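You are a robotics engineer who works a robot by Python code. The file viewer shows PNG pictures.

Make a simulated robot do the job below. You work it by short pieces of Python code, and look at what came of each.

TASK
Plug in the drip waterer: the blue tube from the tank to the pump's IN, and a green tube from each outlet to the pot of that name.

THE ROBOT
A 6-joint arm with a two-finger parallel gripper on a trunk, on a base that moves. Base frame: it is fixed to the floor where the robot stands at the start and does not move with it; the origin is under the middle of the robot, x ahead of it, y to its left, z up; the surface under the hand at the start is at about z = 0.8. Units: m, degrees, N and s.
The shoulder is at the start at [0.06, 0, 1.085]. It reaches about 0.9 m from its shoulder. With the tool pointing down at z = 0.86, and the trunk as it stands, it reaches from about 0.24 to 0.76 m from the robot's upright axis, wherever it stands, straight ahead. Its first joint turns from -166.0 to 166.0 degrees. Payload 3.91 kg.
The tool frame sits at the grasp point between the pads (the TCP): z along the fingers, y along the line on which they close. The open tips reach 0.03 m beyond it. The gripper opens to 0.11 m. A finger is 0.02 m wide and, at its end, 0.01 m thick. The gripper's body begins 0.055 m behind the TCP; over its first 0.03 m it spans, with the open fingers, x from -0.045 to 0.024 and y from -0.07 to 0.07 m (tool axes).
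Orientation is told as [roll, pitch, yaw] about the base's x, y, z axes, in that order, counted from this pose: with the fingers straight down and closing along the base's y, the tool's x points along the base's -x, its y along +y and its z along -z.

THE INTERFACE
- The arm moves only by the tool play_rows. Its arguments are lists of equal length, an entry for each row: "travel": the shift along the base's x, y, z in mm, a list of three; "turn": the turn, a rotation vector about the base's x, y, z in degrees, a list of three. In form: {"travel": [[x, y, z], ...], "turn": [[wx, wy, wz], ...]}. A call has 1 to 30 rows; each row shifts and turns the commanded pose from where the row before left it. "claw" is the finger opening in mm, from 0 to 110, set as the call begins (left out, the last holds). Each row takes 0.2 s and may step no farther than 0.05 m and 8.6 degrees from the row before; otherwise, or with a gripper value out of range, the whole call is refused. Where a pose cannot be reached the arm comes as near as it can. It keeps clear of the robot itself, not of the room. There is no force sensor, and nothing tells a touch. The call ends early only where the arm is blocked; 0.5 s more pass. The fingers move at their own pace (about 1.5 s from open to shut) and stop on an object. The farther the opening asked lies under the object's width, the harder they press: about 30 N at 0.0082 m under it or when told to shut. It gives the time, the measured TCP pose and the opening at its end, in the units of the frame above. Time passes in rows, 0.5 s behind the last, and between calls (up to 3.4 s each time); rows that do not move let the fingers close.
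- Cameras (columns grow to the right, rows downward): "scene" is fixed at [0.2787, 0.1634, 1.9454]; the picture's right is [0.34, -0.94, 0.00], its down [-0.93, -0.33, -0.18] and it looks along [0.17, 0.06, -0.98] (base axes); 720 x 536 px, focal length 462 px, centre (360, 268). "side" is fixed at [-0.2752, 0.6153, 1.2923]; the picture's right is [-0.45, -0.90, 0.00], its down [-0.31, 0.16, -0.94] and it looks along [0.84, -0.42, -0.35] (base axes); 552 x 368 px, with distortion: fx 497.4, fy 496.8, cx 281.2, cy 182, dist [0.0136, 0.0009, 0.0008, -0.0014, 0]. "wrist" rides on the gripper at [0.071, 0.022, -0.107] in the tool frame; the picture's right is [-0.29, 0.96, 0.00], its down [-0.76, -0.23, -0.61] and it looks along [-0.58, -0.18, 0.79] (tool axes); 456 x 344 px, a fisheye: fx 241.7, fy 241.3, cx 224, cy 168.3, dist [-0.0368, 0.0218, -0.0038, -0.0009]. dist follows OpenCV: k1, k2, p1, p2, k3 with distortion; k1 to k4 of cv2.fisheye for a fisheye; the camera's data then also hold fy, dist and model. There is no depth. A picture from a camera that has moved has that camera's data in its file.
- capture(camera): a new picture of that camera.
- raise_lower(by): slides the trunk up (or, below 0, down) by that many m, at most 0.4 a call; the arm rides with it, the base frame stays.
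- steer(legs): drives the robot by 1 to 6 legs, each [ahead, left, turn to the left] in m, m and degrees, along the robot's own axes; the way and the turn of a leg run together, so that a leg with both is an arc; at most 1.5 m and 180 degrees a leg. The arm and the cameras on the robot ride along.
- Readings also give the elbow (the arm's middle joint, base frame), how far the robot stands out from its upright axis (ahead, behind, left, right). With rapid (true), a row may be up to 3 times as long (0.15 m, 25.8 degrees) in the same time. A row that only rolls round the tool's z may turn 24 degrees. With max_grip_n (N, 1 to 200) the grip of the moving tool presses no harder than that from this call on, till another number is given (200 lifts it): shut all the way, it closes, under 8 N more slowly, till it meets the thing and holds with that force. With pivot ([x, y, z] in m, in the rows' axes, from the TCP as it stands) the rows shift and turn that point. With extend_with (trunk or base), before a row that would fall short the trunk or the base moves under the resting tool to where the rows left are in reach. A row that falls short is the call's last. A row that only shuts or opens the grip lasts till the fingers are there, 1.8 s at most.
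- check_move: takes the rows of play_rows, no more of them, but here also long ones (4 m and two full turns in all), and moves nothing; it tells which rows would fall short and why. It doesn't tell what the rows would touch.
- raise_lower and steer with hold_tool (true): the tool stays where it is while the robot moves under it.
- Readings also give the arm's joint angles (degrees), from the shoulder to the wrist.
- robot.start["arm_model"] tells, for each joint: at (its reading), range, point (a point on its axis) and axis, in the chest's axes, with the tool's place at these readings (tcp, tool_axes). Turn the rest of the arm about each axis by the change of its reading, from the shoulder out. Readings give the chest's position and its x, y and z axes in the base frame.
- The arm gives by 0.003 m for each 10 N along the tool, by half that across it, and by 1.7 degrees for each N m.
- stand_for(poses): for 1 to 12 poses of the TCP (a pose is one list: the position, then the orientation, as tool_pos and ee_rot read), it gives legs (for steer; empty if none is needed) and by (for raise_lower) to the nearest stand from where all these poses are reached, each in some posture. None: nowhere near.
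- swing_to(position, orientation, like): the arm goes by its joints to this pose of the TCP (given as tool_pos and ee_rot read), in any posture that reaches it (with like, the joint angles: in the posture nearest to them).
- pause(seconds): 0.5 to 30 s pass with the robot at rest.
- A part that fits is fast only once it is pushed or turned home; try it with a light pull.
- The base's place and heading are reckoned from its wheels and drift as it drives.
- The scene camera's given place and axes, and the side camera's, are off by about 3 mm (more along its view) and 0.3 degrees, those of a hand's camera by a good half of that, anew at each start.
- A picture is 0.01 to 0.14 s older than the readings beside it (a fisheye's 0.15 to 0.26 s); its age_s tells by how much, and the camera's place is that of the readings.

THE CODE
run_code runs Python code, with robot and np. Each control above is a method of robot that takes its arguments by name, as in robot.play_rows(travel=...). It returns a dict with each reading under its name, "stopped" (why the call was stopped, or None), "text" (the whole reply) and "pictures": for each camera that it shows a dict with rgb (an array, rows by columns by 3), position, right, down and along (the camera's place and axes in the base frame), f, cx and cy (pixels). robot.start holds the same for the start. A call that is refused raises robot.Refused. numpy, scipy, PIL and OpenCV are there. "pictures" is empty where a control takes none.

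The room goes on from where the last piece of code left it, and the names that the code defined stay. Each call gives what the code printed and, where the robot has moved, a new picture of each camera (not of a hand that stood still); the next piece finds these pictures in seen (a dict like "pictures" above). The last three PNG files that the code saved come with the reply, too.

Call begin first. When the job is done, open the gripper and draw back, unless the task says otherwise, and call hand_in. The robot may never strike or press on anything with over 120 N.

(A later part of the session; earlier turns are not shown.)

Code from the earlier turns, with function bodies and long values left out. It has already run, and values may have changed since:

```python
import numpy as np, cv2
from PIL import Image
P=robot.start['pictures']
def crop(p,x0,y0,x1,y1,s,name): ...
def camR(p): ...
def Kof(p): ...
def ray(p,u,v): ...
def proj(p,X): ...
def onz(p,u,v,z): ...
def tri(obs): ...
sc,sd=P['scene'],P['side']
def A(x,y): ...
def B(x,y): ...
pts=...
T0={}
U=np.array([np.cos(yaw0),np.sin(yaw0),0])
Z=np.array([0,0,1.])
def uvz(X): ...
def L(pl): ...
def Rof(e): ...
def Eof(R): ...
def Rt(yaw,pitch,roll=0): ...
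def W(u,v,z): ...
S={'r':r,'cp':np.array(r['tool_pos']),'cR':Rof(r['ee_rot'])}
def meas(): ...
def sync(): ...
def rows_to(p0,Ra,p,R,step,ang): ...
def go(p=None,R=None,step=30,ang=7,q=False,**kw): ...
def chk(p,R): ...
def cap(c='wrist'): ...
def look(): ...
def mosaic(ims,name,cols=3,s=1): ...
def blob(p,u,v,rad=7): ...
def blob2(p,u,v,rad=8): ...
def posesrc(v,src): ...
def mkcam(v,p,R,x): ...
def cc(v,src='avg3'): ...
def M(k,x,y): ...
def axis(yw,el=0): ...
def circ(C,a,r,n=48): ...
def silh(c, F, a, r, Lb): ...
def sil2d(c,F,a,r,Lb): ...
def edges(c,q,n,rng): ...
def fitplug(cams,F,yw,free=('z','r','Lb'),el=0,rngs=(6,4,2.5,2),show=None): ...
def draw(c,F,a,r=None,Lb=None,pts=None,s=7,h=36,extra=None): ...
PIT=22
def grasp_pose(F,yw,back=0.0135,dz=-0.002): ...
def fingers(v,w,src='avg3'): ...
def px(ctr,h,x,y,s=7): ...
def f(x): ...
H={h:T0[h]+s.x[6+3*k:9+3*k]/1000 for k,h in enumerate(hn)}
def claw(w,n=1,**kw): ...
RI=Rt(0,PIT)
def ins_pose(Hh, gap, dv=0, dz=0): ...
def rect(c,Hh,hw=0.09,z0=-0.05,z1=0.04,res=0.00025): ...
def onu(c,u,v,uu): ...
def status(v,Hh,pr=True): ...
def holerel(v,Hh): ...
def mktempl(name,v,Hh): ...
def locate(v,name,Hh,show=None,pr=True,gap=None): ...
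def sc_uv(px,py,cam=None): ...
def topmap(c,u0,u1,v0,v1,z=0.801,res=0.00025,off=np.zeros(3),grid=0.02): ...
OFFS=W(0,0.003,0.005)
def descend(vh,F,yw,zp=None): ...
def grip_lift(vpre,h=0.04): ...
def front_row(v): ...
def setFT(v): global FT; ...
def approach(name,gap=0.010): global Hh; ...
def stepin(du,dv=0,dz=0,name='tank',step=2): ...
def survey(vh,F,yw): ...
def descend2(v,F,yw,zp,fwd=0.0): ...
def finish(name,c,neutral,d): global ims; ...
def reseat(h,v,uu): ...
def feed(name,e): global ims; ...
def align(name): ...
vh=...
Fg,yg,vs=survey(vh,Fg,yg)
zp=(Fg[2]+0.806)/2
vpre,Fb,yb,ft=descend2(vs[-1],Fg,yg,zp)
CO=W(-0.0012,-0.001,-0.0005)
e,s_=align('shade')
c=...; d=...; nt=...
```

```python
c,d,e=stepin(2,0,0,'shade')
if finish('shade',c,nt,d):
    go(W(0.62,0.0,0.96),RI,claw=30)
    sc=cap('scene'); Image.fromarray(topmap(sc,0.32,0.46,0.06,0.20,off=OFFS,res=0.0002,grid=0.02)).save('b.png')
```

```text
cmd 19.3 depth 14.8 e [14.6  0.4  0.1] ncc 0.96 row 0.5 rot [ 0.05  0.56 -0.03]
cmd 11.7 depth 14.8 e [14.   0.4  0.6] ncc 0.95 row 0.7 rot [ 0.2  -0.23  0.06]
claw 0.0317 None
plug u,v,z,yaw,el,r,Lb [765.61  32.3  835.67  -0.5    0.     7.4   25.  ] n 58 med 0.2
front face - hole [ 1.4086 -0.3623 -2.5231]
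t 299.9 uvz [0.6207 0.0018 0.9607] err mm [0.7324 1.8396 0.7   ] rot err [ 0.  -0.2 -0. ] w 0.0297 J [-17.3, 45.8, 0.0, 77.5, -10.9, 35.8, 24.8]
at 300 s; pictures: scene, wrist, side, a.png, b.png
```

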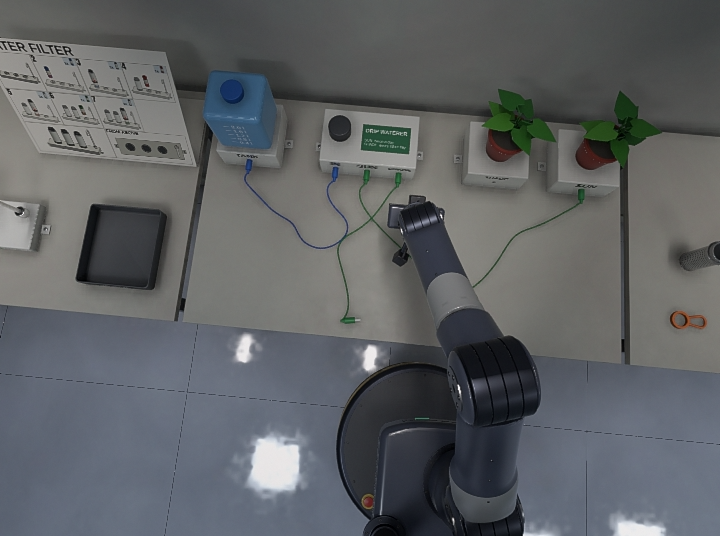

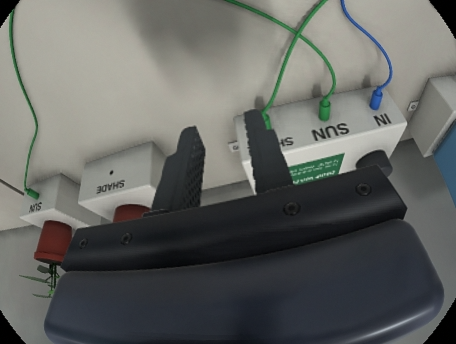

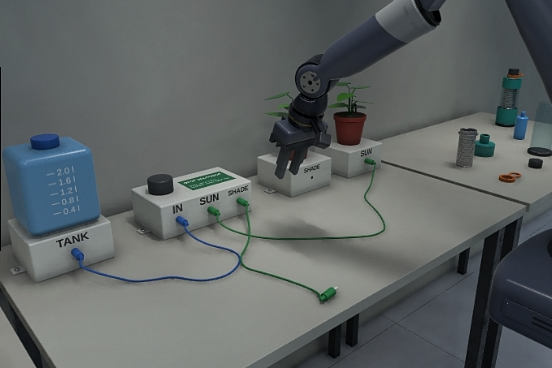

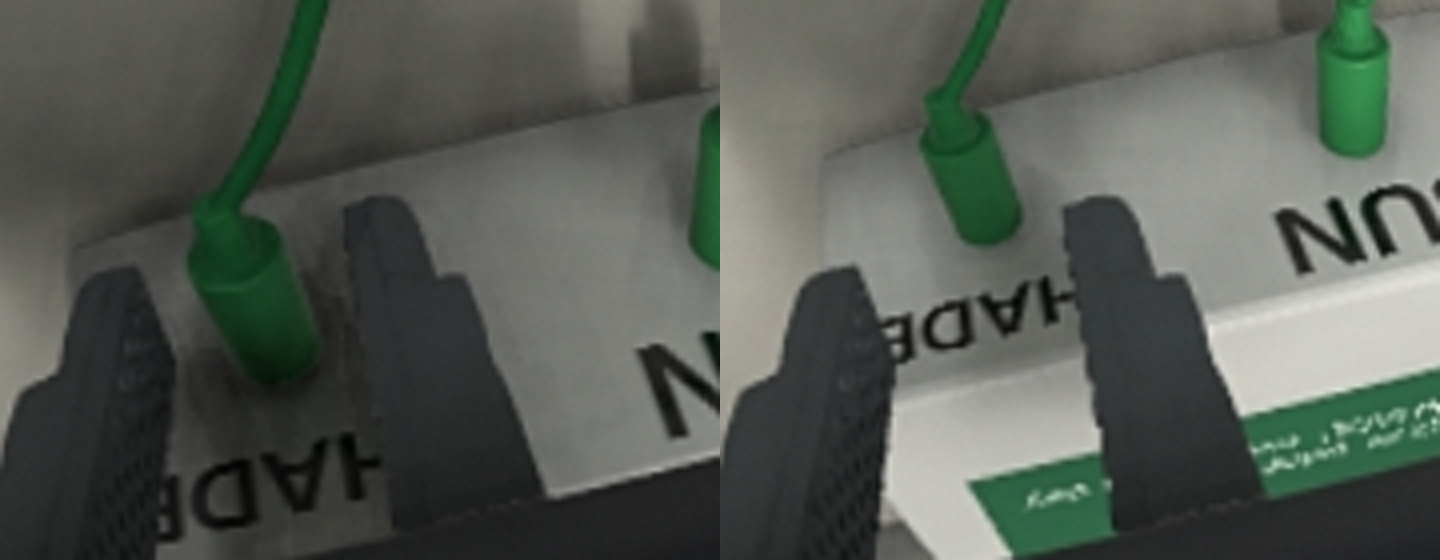

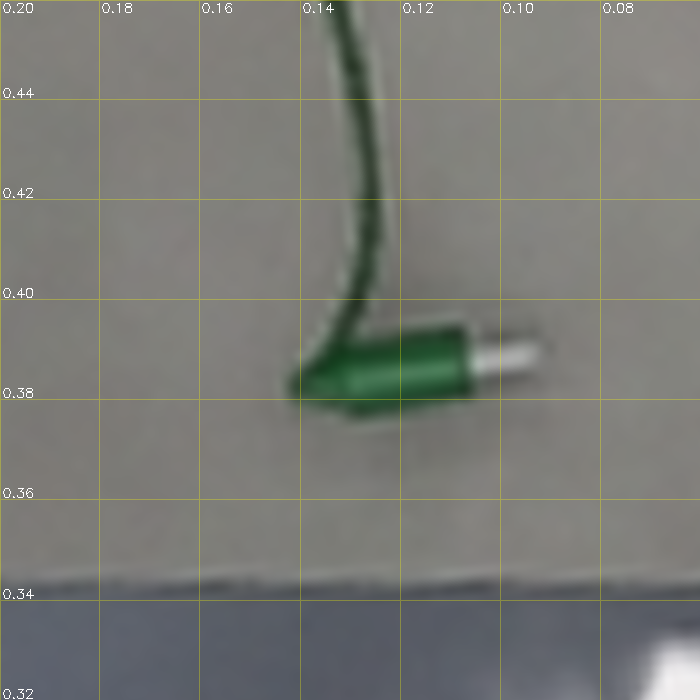

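```python
Fg=W(0.387,0.107,0.8064)
gp,gR=grasp_pose(Fg,-83,dz=-0.0023)
go(gp+Z*0.11,gR,claw=22)
go(gp+Z*0.03+CO,gR,step=20)
vh=look()
Fg,yg,_=fitplug([cc(vh)],Fg,-83,free=(),show='b.png')
Fg,yg,vs=survey(vh,Fg,yg)
fitplug([cc(v) for v in vs],Fg,yg,free=('z','el'),show='b.png')
Image.fromarray(topmap(cc(vs[-1]),0.34,0.46,0.06,0.18,res=0.00015,grid=0.01)).save('a.png')
```

```text
t 302.7 uvz [0.384  0.133  0.9436] err mm [0.0433 1.429  1.6845] rot err [-0.3  -0.04  0.1 ] w 0.0216 J [-48.8, 44.2, 0.0, 84.4, -17.9, 67.5, 140.9]
t 304.1 uvz [0.3854 0.1329 0.8631] err mm [2.577  2.3939 1.6845] rot err [-0.21  0.07  0.16] w 0.0216 J [-48.8, 53.8, 0.0, 84.9, -19.5, 58.0, 144.3]
plug u,v,z,yaw,el,r,Lb [387.24 109.51 806.4  -81.38   0.     7.4   25.  ] n 31 med 0.08
plug u,v,z,yaw,el,r,Lb [387.25 108.47 805.33 -81.42   0.     7.4   25.  ] n 80 med 0.16
plug u,v,z,yaw,el,r,Lb [387.3  107.9  805.17 -80.78   3.17   7.4   25.  ] n 80 med 0.18
at 308 s; pictures: scene, wrist, side, b.png, a.png
```

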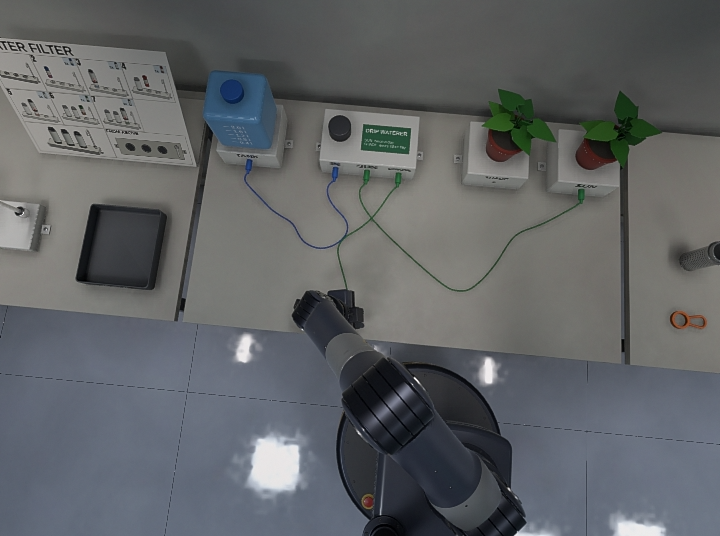

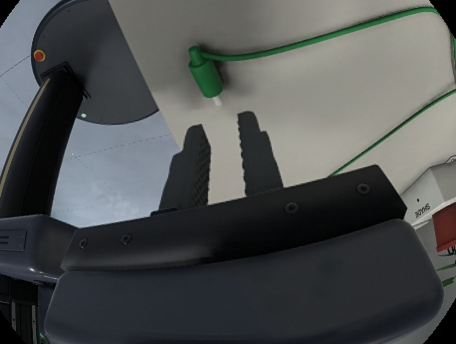

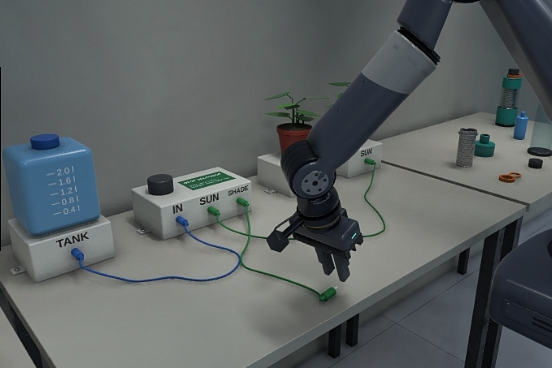

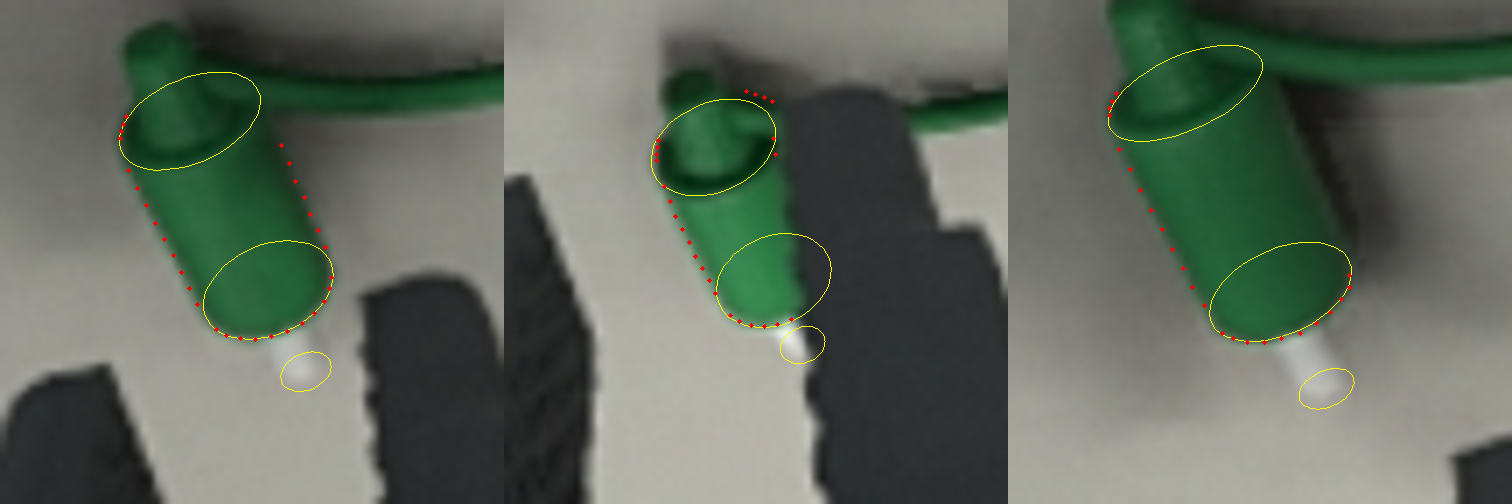

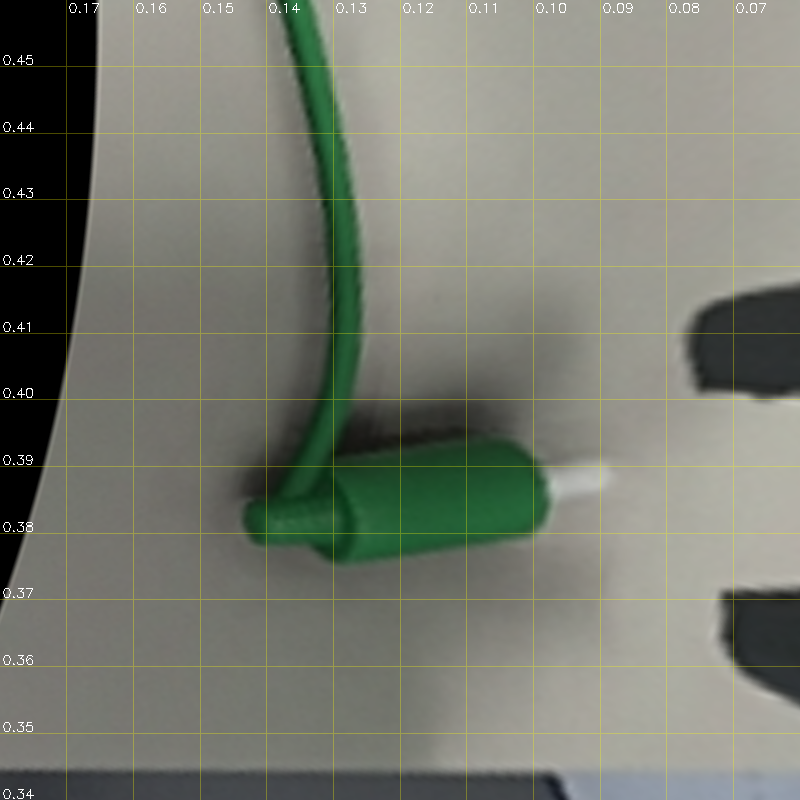

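```python
vpre,Fb,yb,ft=descend2(vs[-1],Fg,yg,0.8060,fwd=0.012)
```

```text
plug u,v,z,yaw,el,r,Lb [387.38 108.88 806.   -81.24   0.     7.4   25.  ] n 24 med 0.06
t 309.7 uvz [0.3857 0.1208 0.8327] err mm [2.4485 1.3721 2.047 ] rot err [-0.09 -0.11 -0.23] w 0.0216 J [-47.9, 56.8, 0.0, 86.6, -21.5, 52.9, 144.9]
t 310.7 uvz [0.3833 0.1339 0.8325] err mm [1.8654 2.626  1.847 ] rot err [-0.09 -0.11 -0.23] w 0.0217 J [-49.1, 57.4, 0.0, 84.9, -20.8, 54.1, 145.3]
plug u,v,z,yaw,el,r,Lb [384.63 111.94 806.   -80.34   0.     7.4   25.  ] n 28 med 0.11
F in tool [-9.769  -2.0549 31.5591] tip z 0.8037742374459218 yaw -81.32977967781859 -80.33708980727485
at 311 s; pictures: scene, wrist, side, b.png
```

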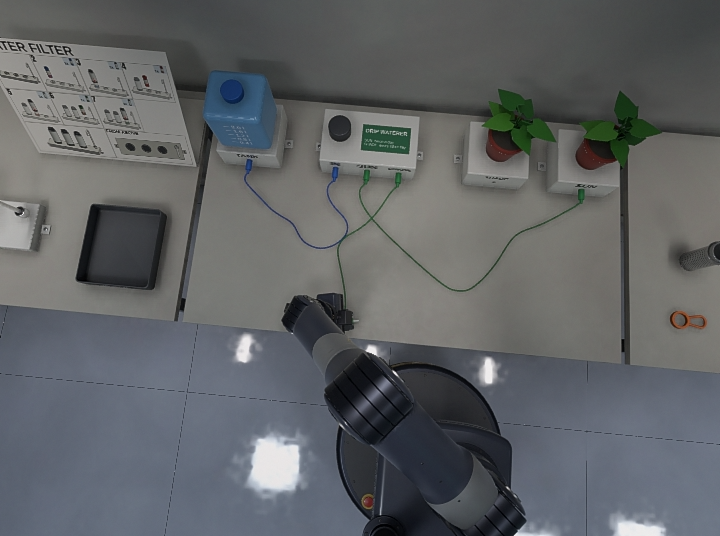

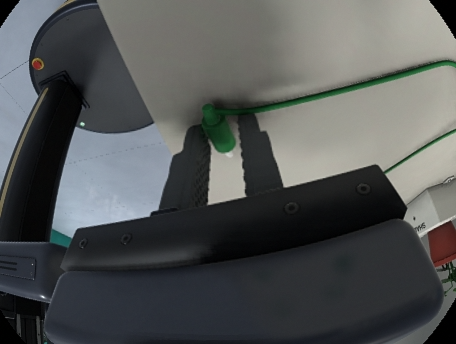

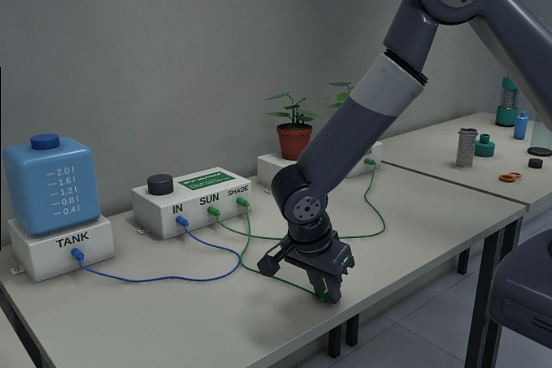

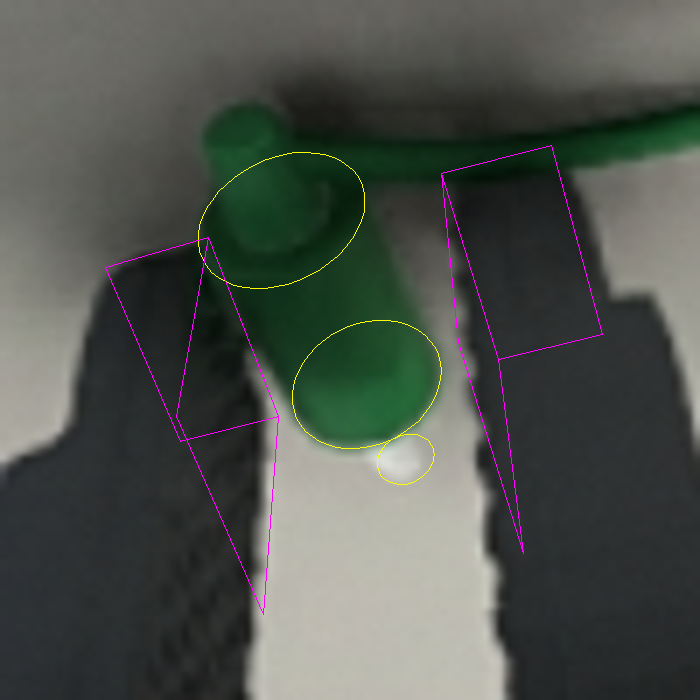

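```python
go(S['cp']+S['cR'][:,1]*(-0.0015),step=4)
pg=posesrc(look(),'avg')[0]; zc=S['cp'][2]
vl=grip_lift(vpre,0.03)
go(W(0.48,0.02,0.90),Rt(-75,PIT),step=12,ang=5)
go(W(0.58,-0.12,0.90),Rt(-60,PIT),step=12,ang=5)
go(W(0.655,-0.20,0.86),Rt(-40,PIT),step=12,ang=5)
v=look(); crop(v,130,20,330,200,5,'b.png'); print(zc,pg[2])
```

```text
t 311.7 uvz [0.3809 0.1319 0.8321] err mm [0.8828 0.9075 1.447 ] rot err [-0.09 -0.11 -0.23] w 0.0217 J [-49.2, 57.2, 0.0, 85.3, -20.8, 53.9, 145.4]
claw 0.0136 None
t 315.0 uvz [0.3804 0.132  0.8622] err mm [0.3737 0.9358 1.547 ] rot err [-0.18 -0.12 -0.23] w 0.0136 J [-49.3, 53.4, 0.0, 85.7, -20.0, 57.2, 144.0]
t 318.5 uvz [0.4816 0.0216 0.9016] err mm [1.5512 1.6178 1.6   ] rot err [-0.17 -0.14 -0.26] w 0.0136 J [-31.5, 48.5, 0.0, 86.4, -26.4, 54.8, 123.9]
t 322.6 uvz [ 0.5836 -0.1174  0.9007] err mm [3.6043 2.6389 0.7   ] rot err [ 0.13 -0.03 -0.16] w 0.0136 J [-11.4, 50.8, 0.0, 81.5, -30.2, 44.5, 92.7]
t 325.2 uvz [ 0.6568 -0.1981  0.8602] err mm [1.8298 1.9341 0.2   ] rot err [ 0.14 -0.12  0.07] w 0.0136 J [0.0, 60.1, 0.0, 70.6, -24.8, 34.4, 58.6]
0.8306529939088405 0.8326285934016928
at 326 s; pictures: scene, wrist, side, a.png, b.png
```

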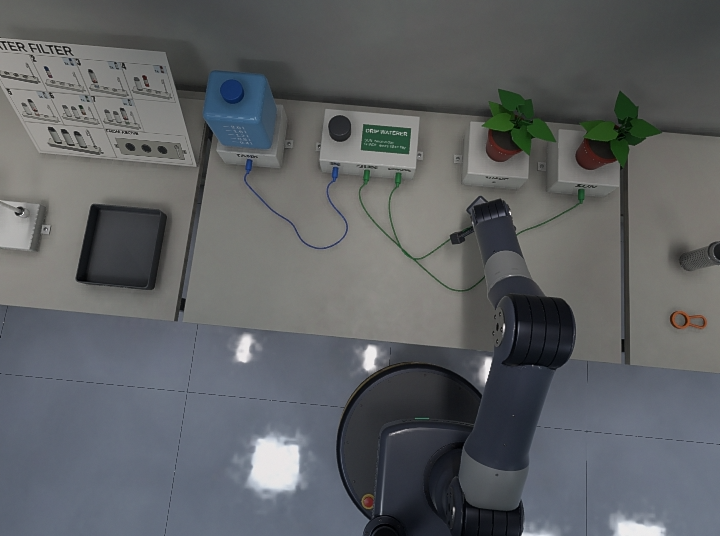

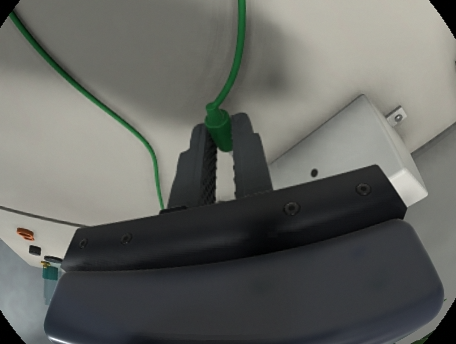

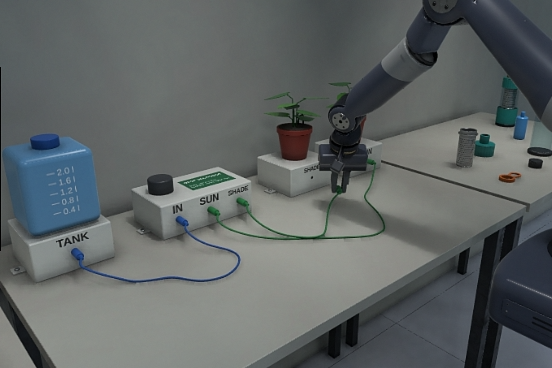

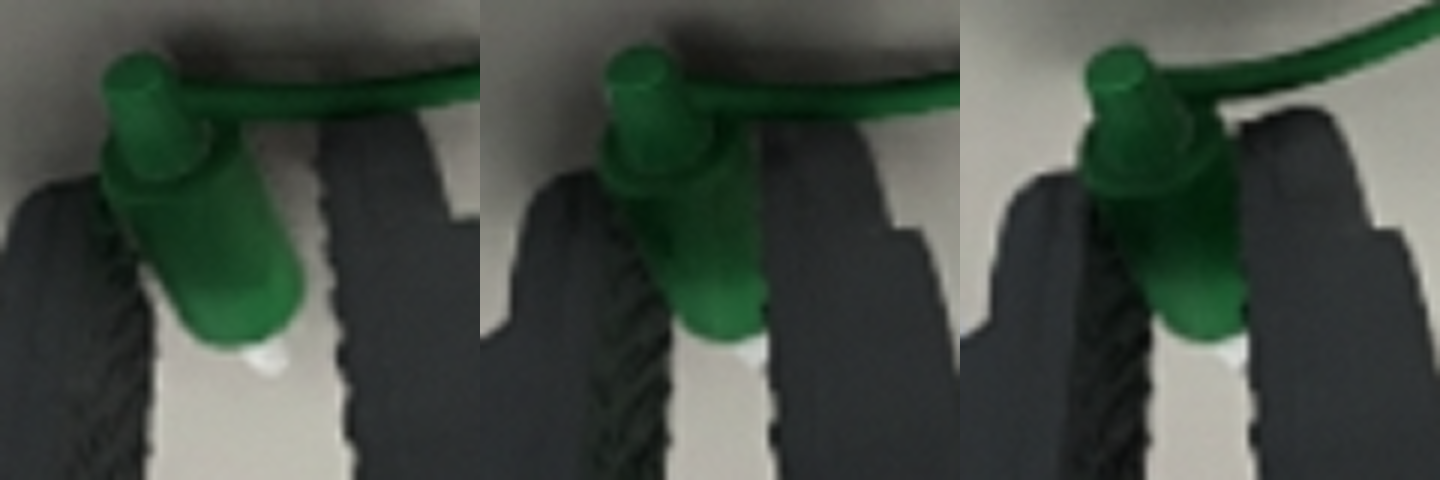

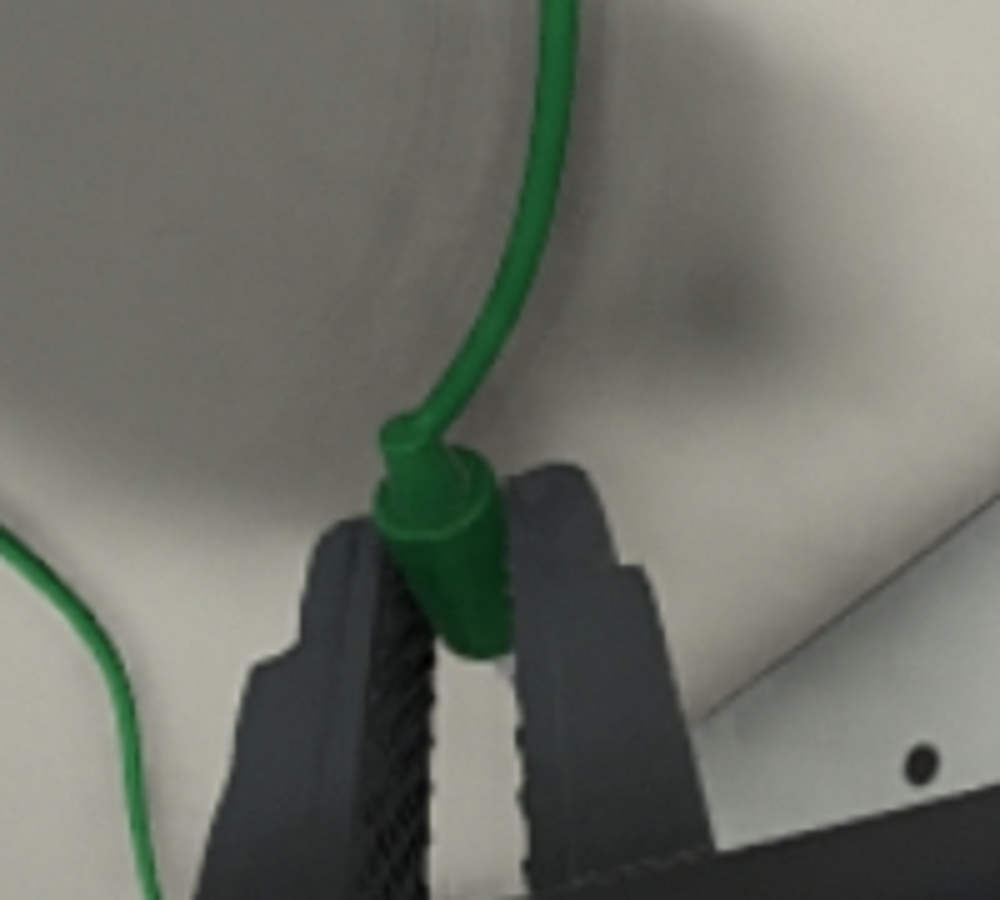

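```python
go(np.r_[S['cp'][:2],0.8315],step=6)
claw(22); S['r']=robot.pause(seconds=0.5)
v=look(); c_=cc(v); p,R=posesrc(v,'avg3')
Fb,yb,_=fitplug([c_],np.r_[(p+R@np.array([-0.0098,0,0.0316]))[:2],0.8062],-40,free=(),rngs=(4,3,2))
print(R.T@(Fb-p)*1000,(p+R[:,2]*0.03)[2])
gp,gR=grasp_pose(Fb,-40+np.clip(yb+40,-8,8),dz=-0.0023)
go(S['cp']+(gp-p),gR,step=3)
vpre=look(); c_=cc(vpre); p,R=posesrc(vpre,'avg3')
Fb,yb,_=fitplug([c_],Fb,yb,free=(),rngs=(3,2)); ft=R.T@(Fb-p); print(ft*1000,(p+R[:,2]*0.03)[2])
Image.fromarray(draw(c_,Fb,axis(yb),h=50,extra=fingers(vpre,S['r']['gripper_width']))).save('b.png')
```

```text
t 327.1 uvz [ 0.657  -0.1987  0.8319] err mm [1.97   1.2781 0.4   ] rot err [ 0.14 -0.12  0.07] w 0.0136 J [0.0, 63.3, 0.0, 70.1, -26.6, 32.0, 60.8]
claw 0.0226 None
plug u,v,z,yaw,el,r,Lb [ 672.36 -212.18  806.2   -40.78    0.      7.4    25.  ] n 24 med 0.38
[-9.896  -0.5346 31.9655] 0.8043157000524056
t 329.5 uvz [ 0.6539 -0.1953  0.832 ] err mm [1.7837 2.5558 0.9155] rot err [0.07 0.08 0.28] w 0.0226 J [-0.3, 63.2, 0.0, 70.5, -27.1, 32.2, 62.0]
plug u,v,z,yaw,el,r,Lb [ 672.6  -211.25  806.2   -39.43    0.      7.4    25.  ] n 25 med 0.39
[-13.0437   0.4116  32.9549] 0.8040568355180009
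at 330 s; pictures: scene, wrist, side, b.png
```

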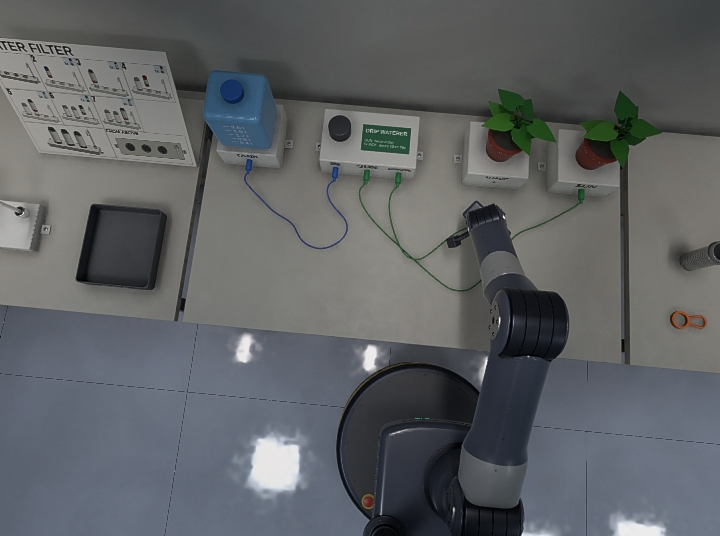

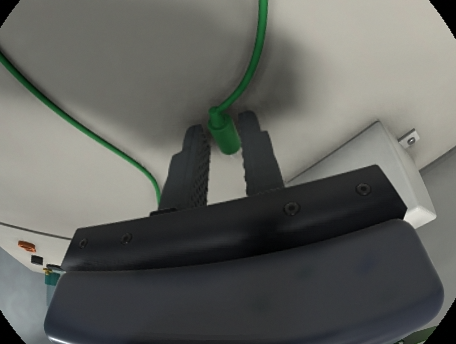

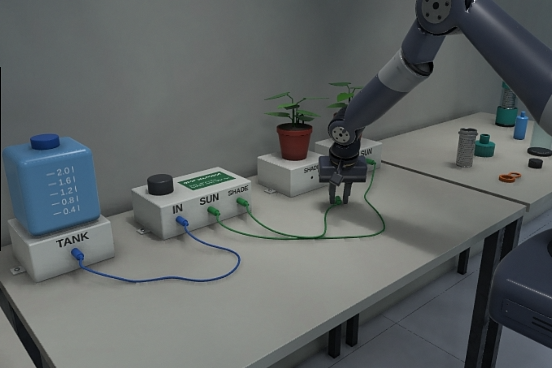

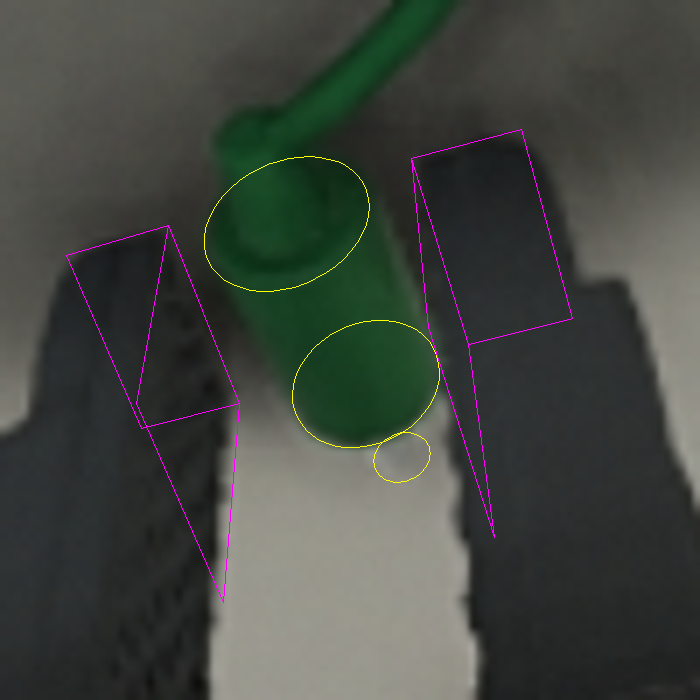

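```python
go(S['cp']-axis(-40)*0.0008,step=3,q=True)
vl=grip_lift(look(),0.035); setFT(vl)
go(W(0.68,-0.20,0.865),RI,step=10,ang=5)
e,s_=align('pshade')
crop(cap('side'),240,60,400,220,5,'c.png')
```

```text
claw 0.0136 None
t 333.3 uvz [ 0.6528 -0.1958  0.8654] err mm [ 1.2281  1.5174 -0.6845] rot err [ 0.07  0.08 -0.02] w 0.0136 J [-0.4, 59.1, 0.0, 71.3, -25.1, 35.4, 60.1]
row shift -0.29 FT [-13.8264   0.      33.2055]
t 335.9 uvz [ 0.6807 -0.1975  0.8662] err mm [0.7247 2.4683 1.2   ] rot err [ 0.09  0.1  -0.16] w 0.0136 J [5.2, 60.5, 0.0, 68.2, 4.3, 29.4, -8.5]
t 337.6 uvz [ 0.7155 -0.1943  0.8642] err mm [1.9899 2.8985 0.0272] rot err [0.09 0.1  0.34] w 0.0136 J [4.6, 64.8, 0.0, 59.1, 3.5, 34.4, -7.5]
row shift -0.28 FT [-13.8288   0.      33.204 ]
tip-hole mm {'cmd': [-11.2, 10.0, -0.5], 'meas': [-9.3, 13.2, -0.4], 'cam': [-9.7, 12.2, -0.3], 'avg': [-9.5, 12.7, -0.4]}
no blob [221.2595 167.4412]
ncc 0.98 hole-H [-0.   0.7 -0.9] tip-hole [-9.47 11.99  0.54]
t 339.1 uvz [ 0.7219 -0.2076  0.8654] err mm [1.9151 1.6672 1.968 ] rot err [0.19 0.1  0.27] w 0.0136 J [5.7, 65.7, 0.0, 56.9, 4.2, 35.6, -9.0]
tip-hole mm {'cmd': [-4.7, -2.0, -1.2], 'meas': [-2.9, 0.2, 0.8], 'cam': [-2.8, 0.6, 0.3], 'avg': [-2.9, 0.4, 0.5]}
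ncc 0.95 hole-H [-0.   0.5  0.4] tip-hole [-2.87 -0.12  0.13]
at 340 s; pictures: scene, wrist, side, a.png, b.png, c.png
```

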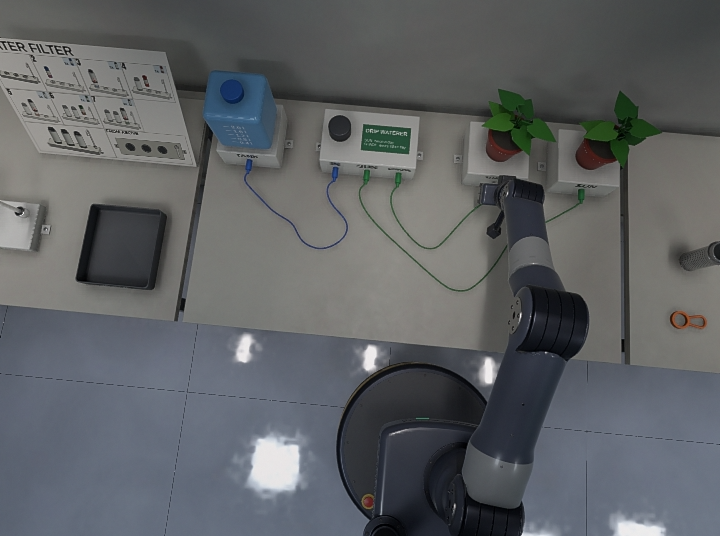

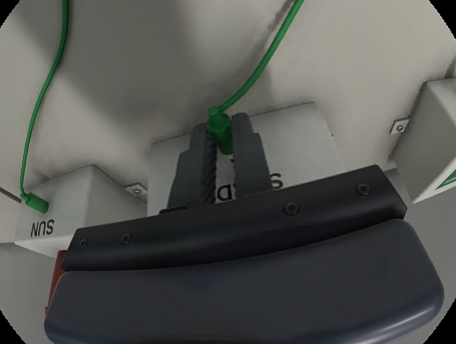

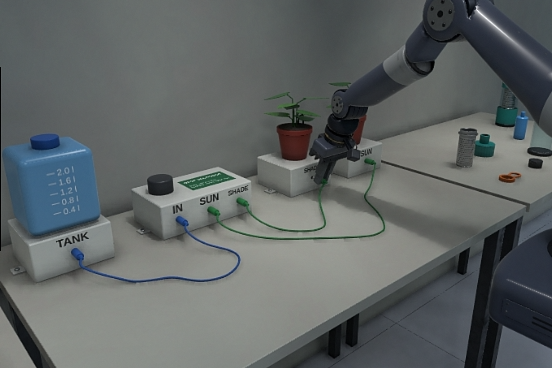

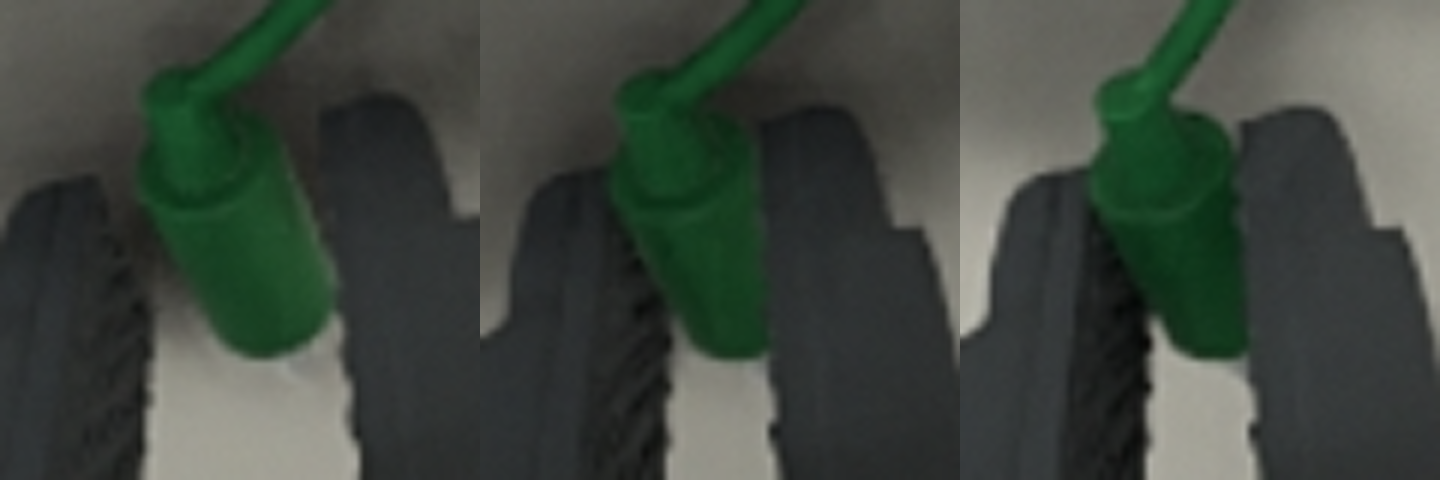

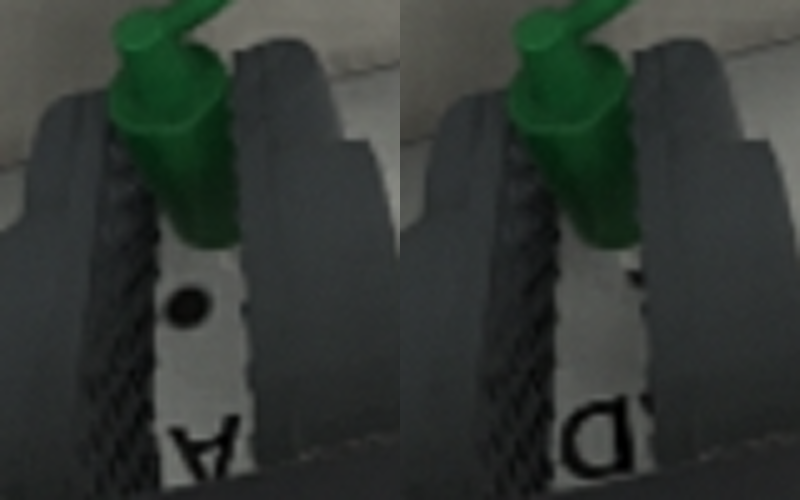

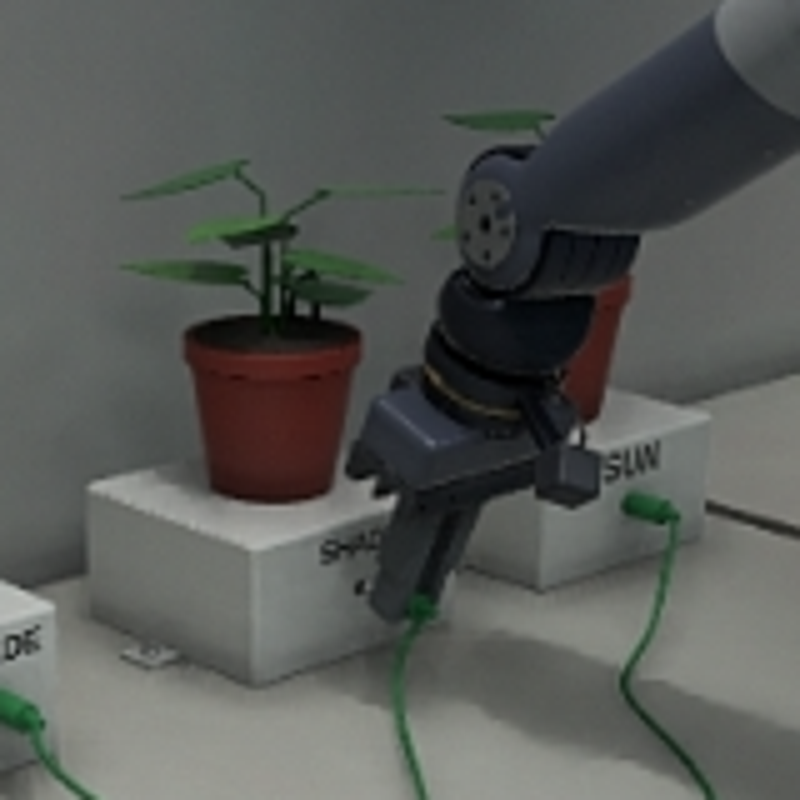

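```python
c,d,nt=feed('pshade',e)
```

```text
cmd -2.4 depth -1.9 e [-0.2 -0.5 -1.3] ncc 0.96 row -0.4 rot [0.14 0.12 0.29]
cmd 0.6 depth 0.9 e [ 2.   0.4 -0.8] ncc 0.95 row -0.4 rot [0.18 0.13 0.22]
cmd 3.6 depth 4.2 e [ 4.7  0.4 -0.3] ncc 0.95 row -0.4 rot [0.24 0.09 0.34]
cmd 6.6 depth 7.3 e [ 7.6  0.5 -0.2] ncc 0.93 row -0.5 rot [0.25 0.14 0.28]
cmd 9.6 depth 8.8 e [ 9.1  0.6 -0.2] ncc 0.95 row -0.5 rot [0.25 0.37 0.34]
cmd 12.6 depth 10.6 e [10.9  0.5 -0.2] ncc 0.95 row -0.9 rot [0.23 0.62 0.25]
cmd 14.6 depth 13.6 e [13.9  0.5 -0.2] ncc 0.93 row 6.2 rot [0.24 0.44 0.24]
cmd 16.6 depth 14.5 e [14.8  0.5 -0.2] ncc 0.94 row -0.8 rot [0.19 0.5  0.33]
cmd 18.6 depth 14.5 e [14.8  0.4 -0.2] ncc 0.94 row -0.8 rot [0.17 0.79 0.21]
neutral 12.920611678895106
at 350 s; pictures: scene, wrist, side, a.png
```

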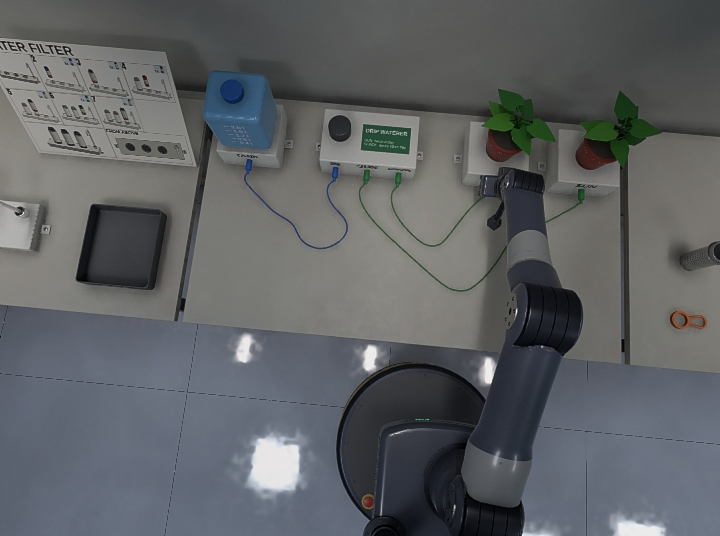

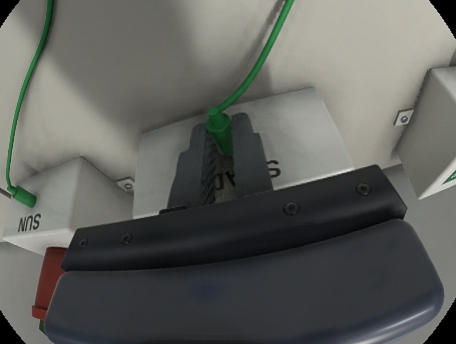

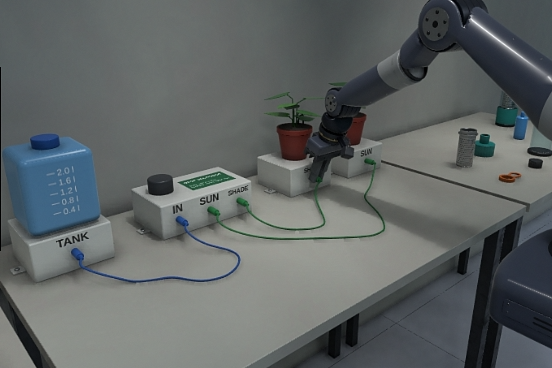

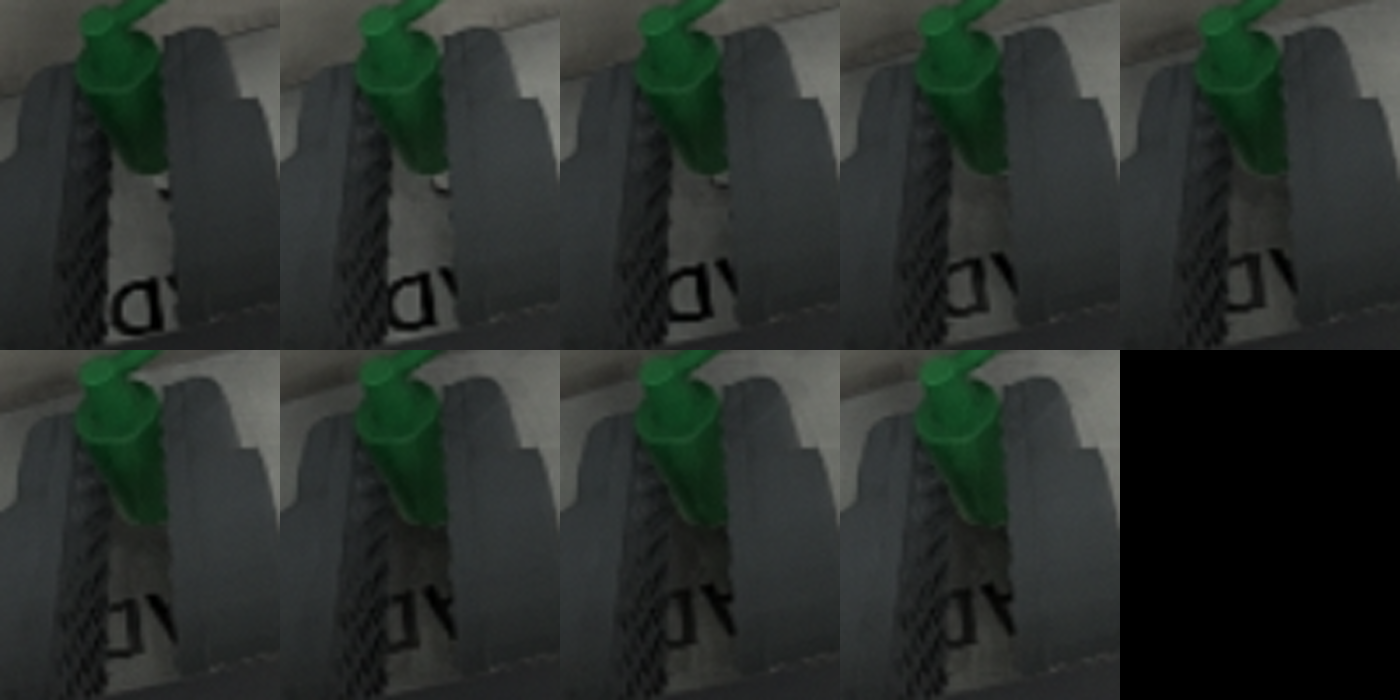

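```python
if finish('pshade',c,nt,d):
    go(W(0.64,-0.21,0.94),RI,claw=110)
    ins=[]
    for (u,v,z,yw,pt) in [(0.66,-0.33,0.91,0,15),(0.66,-0.09,0.91,0,15),(0.65,0.16,0.92,10,15)]:
        go(W(u,v,z),Rt(yw,pt),q=True); ins.append(look())
    tiles=[]
    Hall=dict(H); Hall['tank']=H['tank']+W(0.001,0.003,0); Hall['in']=H['in']+W(0.001,0.003,0)
    for k,h in [(2,'tank'),(2,'in'),(2,'sun'),(1,'sun'),(1,'shade'),(1,'pshade'),(0,'pshade'),(0,'psun')]:
        q=np.round(proj(cc(ins[k]),Hall[h]-U*0.01)).astype(int)
        t=np.array(Image.fromarray(ins[k]['rgb']).crop((q[0]-30,q[1]-30,q[0]+30,q[1]+30)).resize((360,360),Image.BICUBIC).rotate(180)); cv2.putText(t,h,(5,20),0,0.7,(255,255,0),2); tiles.append(t)
    mosaic(tiles,'b.png',4)
    go(W(0.50,-0.15,1.10),Rt(0,15))
```

```text
cmd 11.3 depth 14.7 e [14.6  0.6  0.1] ncc 0.94 row -0.7 rot [ 0.12 -0.09  0.22]
claw 0.0317 None
plug u,v,z,yaw,el,r,Lb [ 764.11 -207.65  836.85   -0.31    0.      7.4    25.  ] n 60 med 0.23
front face - hole [ 0.1126 -0.4019 -2.2156]
t 357.3 uvz [ 0.6427 -0.2075  0.9412] err mm [2.7099 2.4679 1.2   ] rot err [ 0.18 -0.4  -0.32] w 0.1051 J [6.7, 48.0, 0.0, 77.6, 5.0, 32.2, -10.3]
t 369.2 uvz [ 0.5029 -0.1486  1.1011] err mm [2.9244 1.446  1.1   ] rot err [-0.  -0.1  0. ] w 0.1097 J [-0.1, 17.7, 0.0, 92.2, 0.0, 54.9, 0.0]
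at 369 s; pictures: scene, wrist, side, a.png, b.png
```

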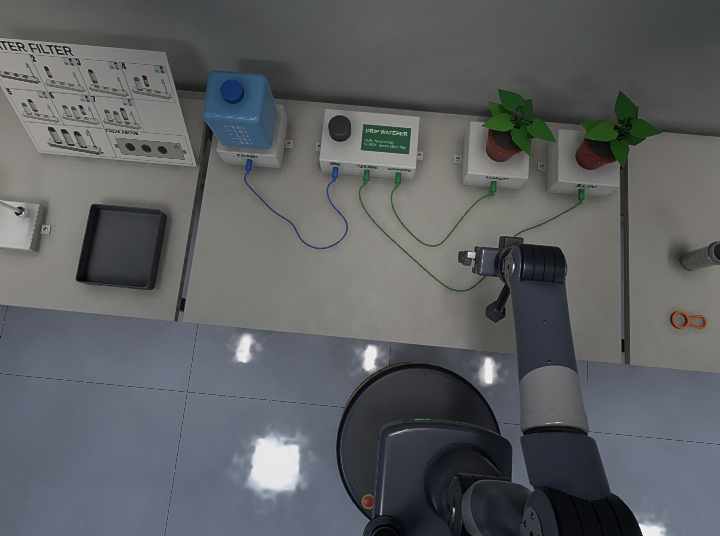

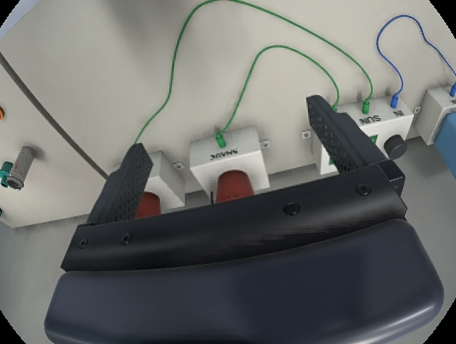

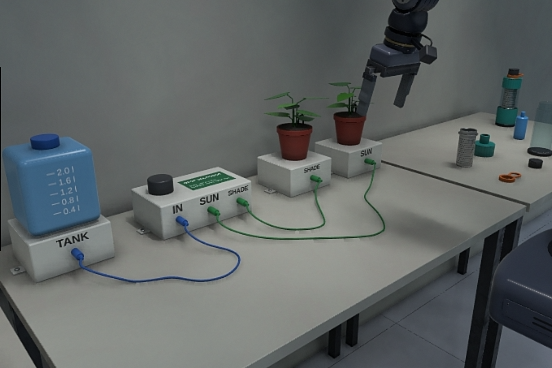

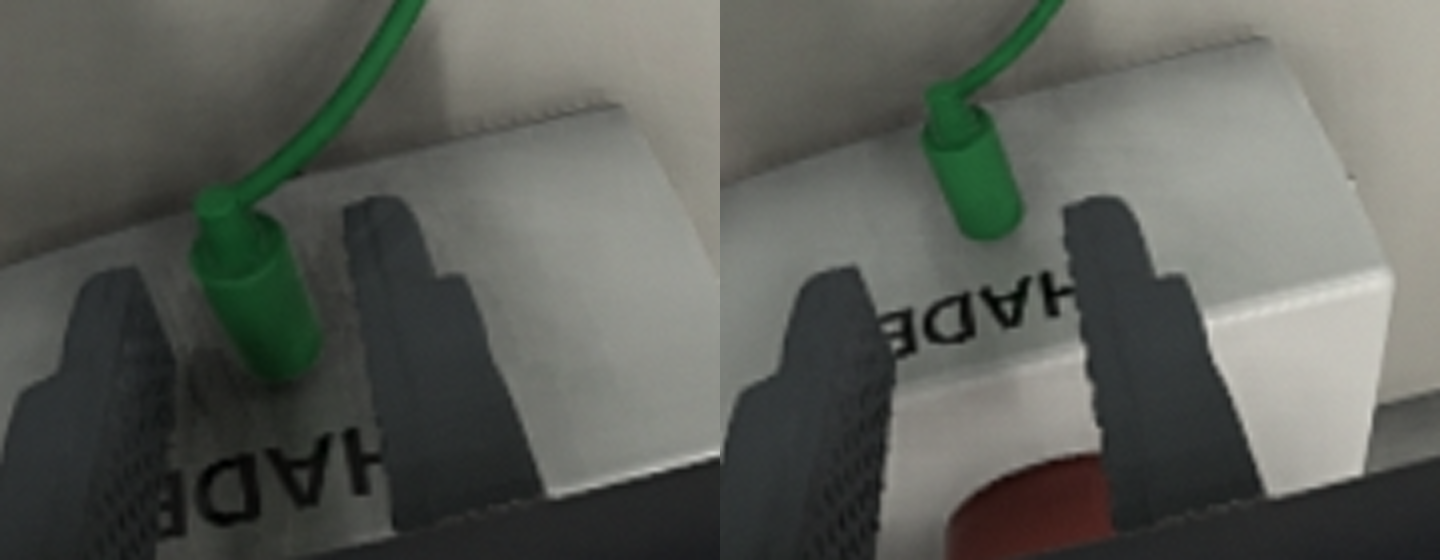

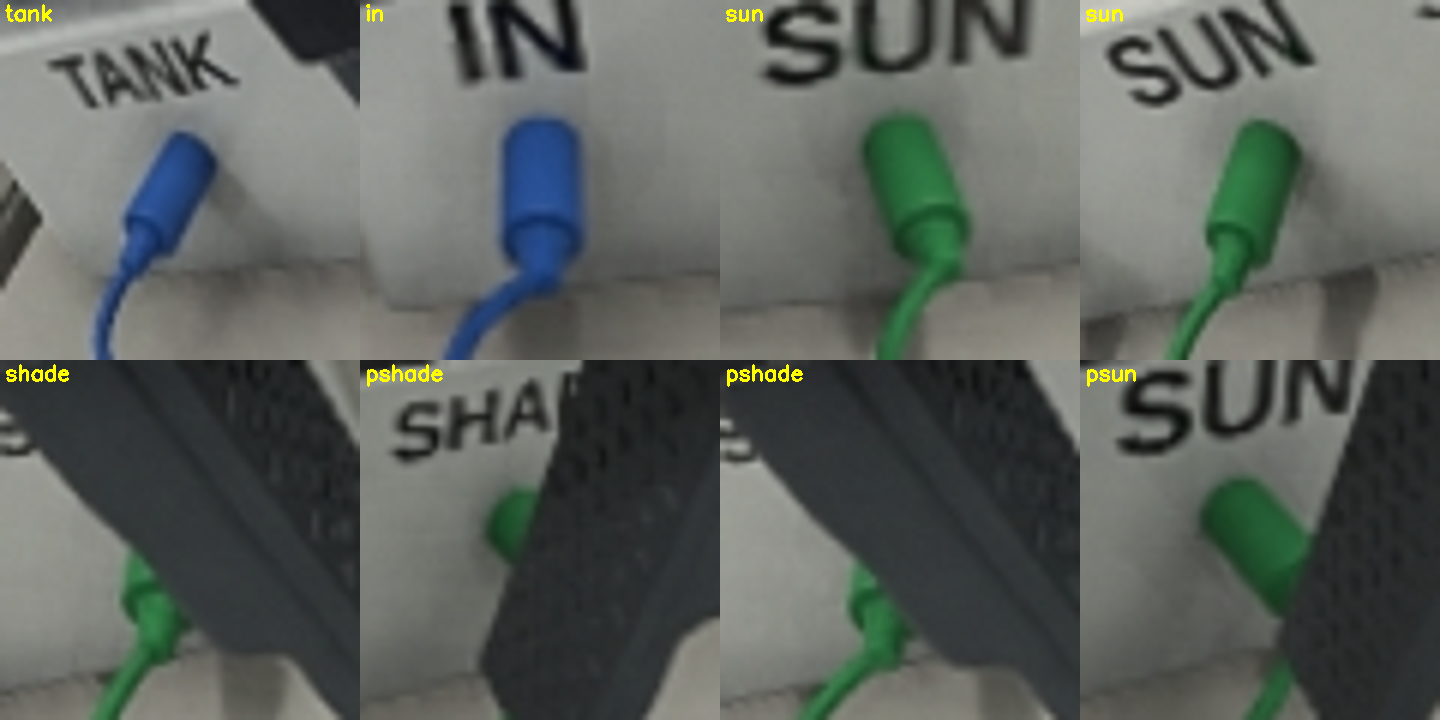

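```python
go(W(0.42,-0.30,1.15),Rt(0,0))
S['r']=robot.pause(seconds=3)
sd2=cap('side'); sc2=cap('scene')
tiles=[]
for h in ['tank','in','sun','shade','pshade','psun']:
    X=onu(sd,*B(*pts[h][1])[1:],T0[h]@U)
    t=draw(sd2,X,U,h=18,s=12); cv2.putText(t,h,(5,20),0,0.7,(255,255,0),2); tiles.append(t)
mosaic(tiles,'a.png',3)
mosaic([P['scene']['rgb'][30:380],sc2['rgb'][30:380]],'b.png',1,1.6)
```

```text
t 370.9 uvz [ 0.4228 -0.2995  1.1493] err mm [ 2.7789  0.505  -0.7   ] rot err [0.4 0.  0.1] w 0.1097 J [22.8, 15.2, 0.0, 85.1, 0.4, 79.9, -23.2]
at 374 s; pictures: scene, wrist, side, a.png, b.png
```

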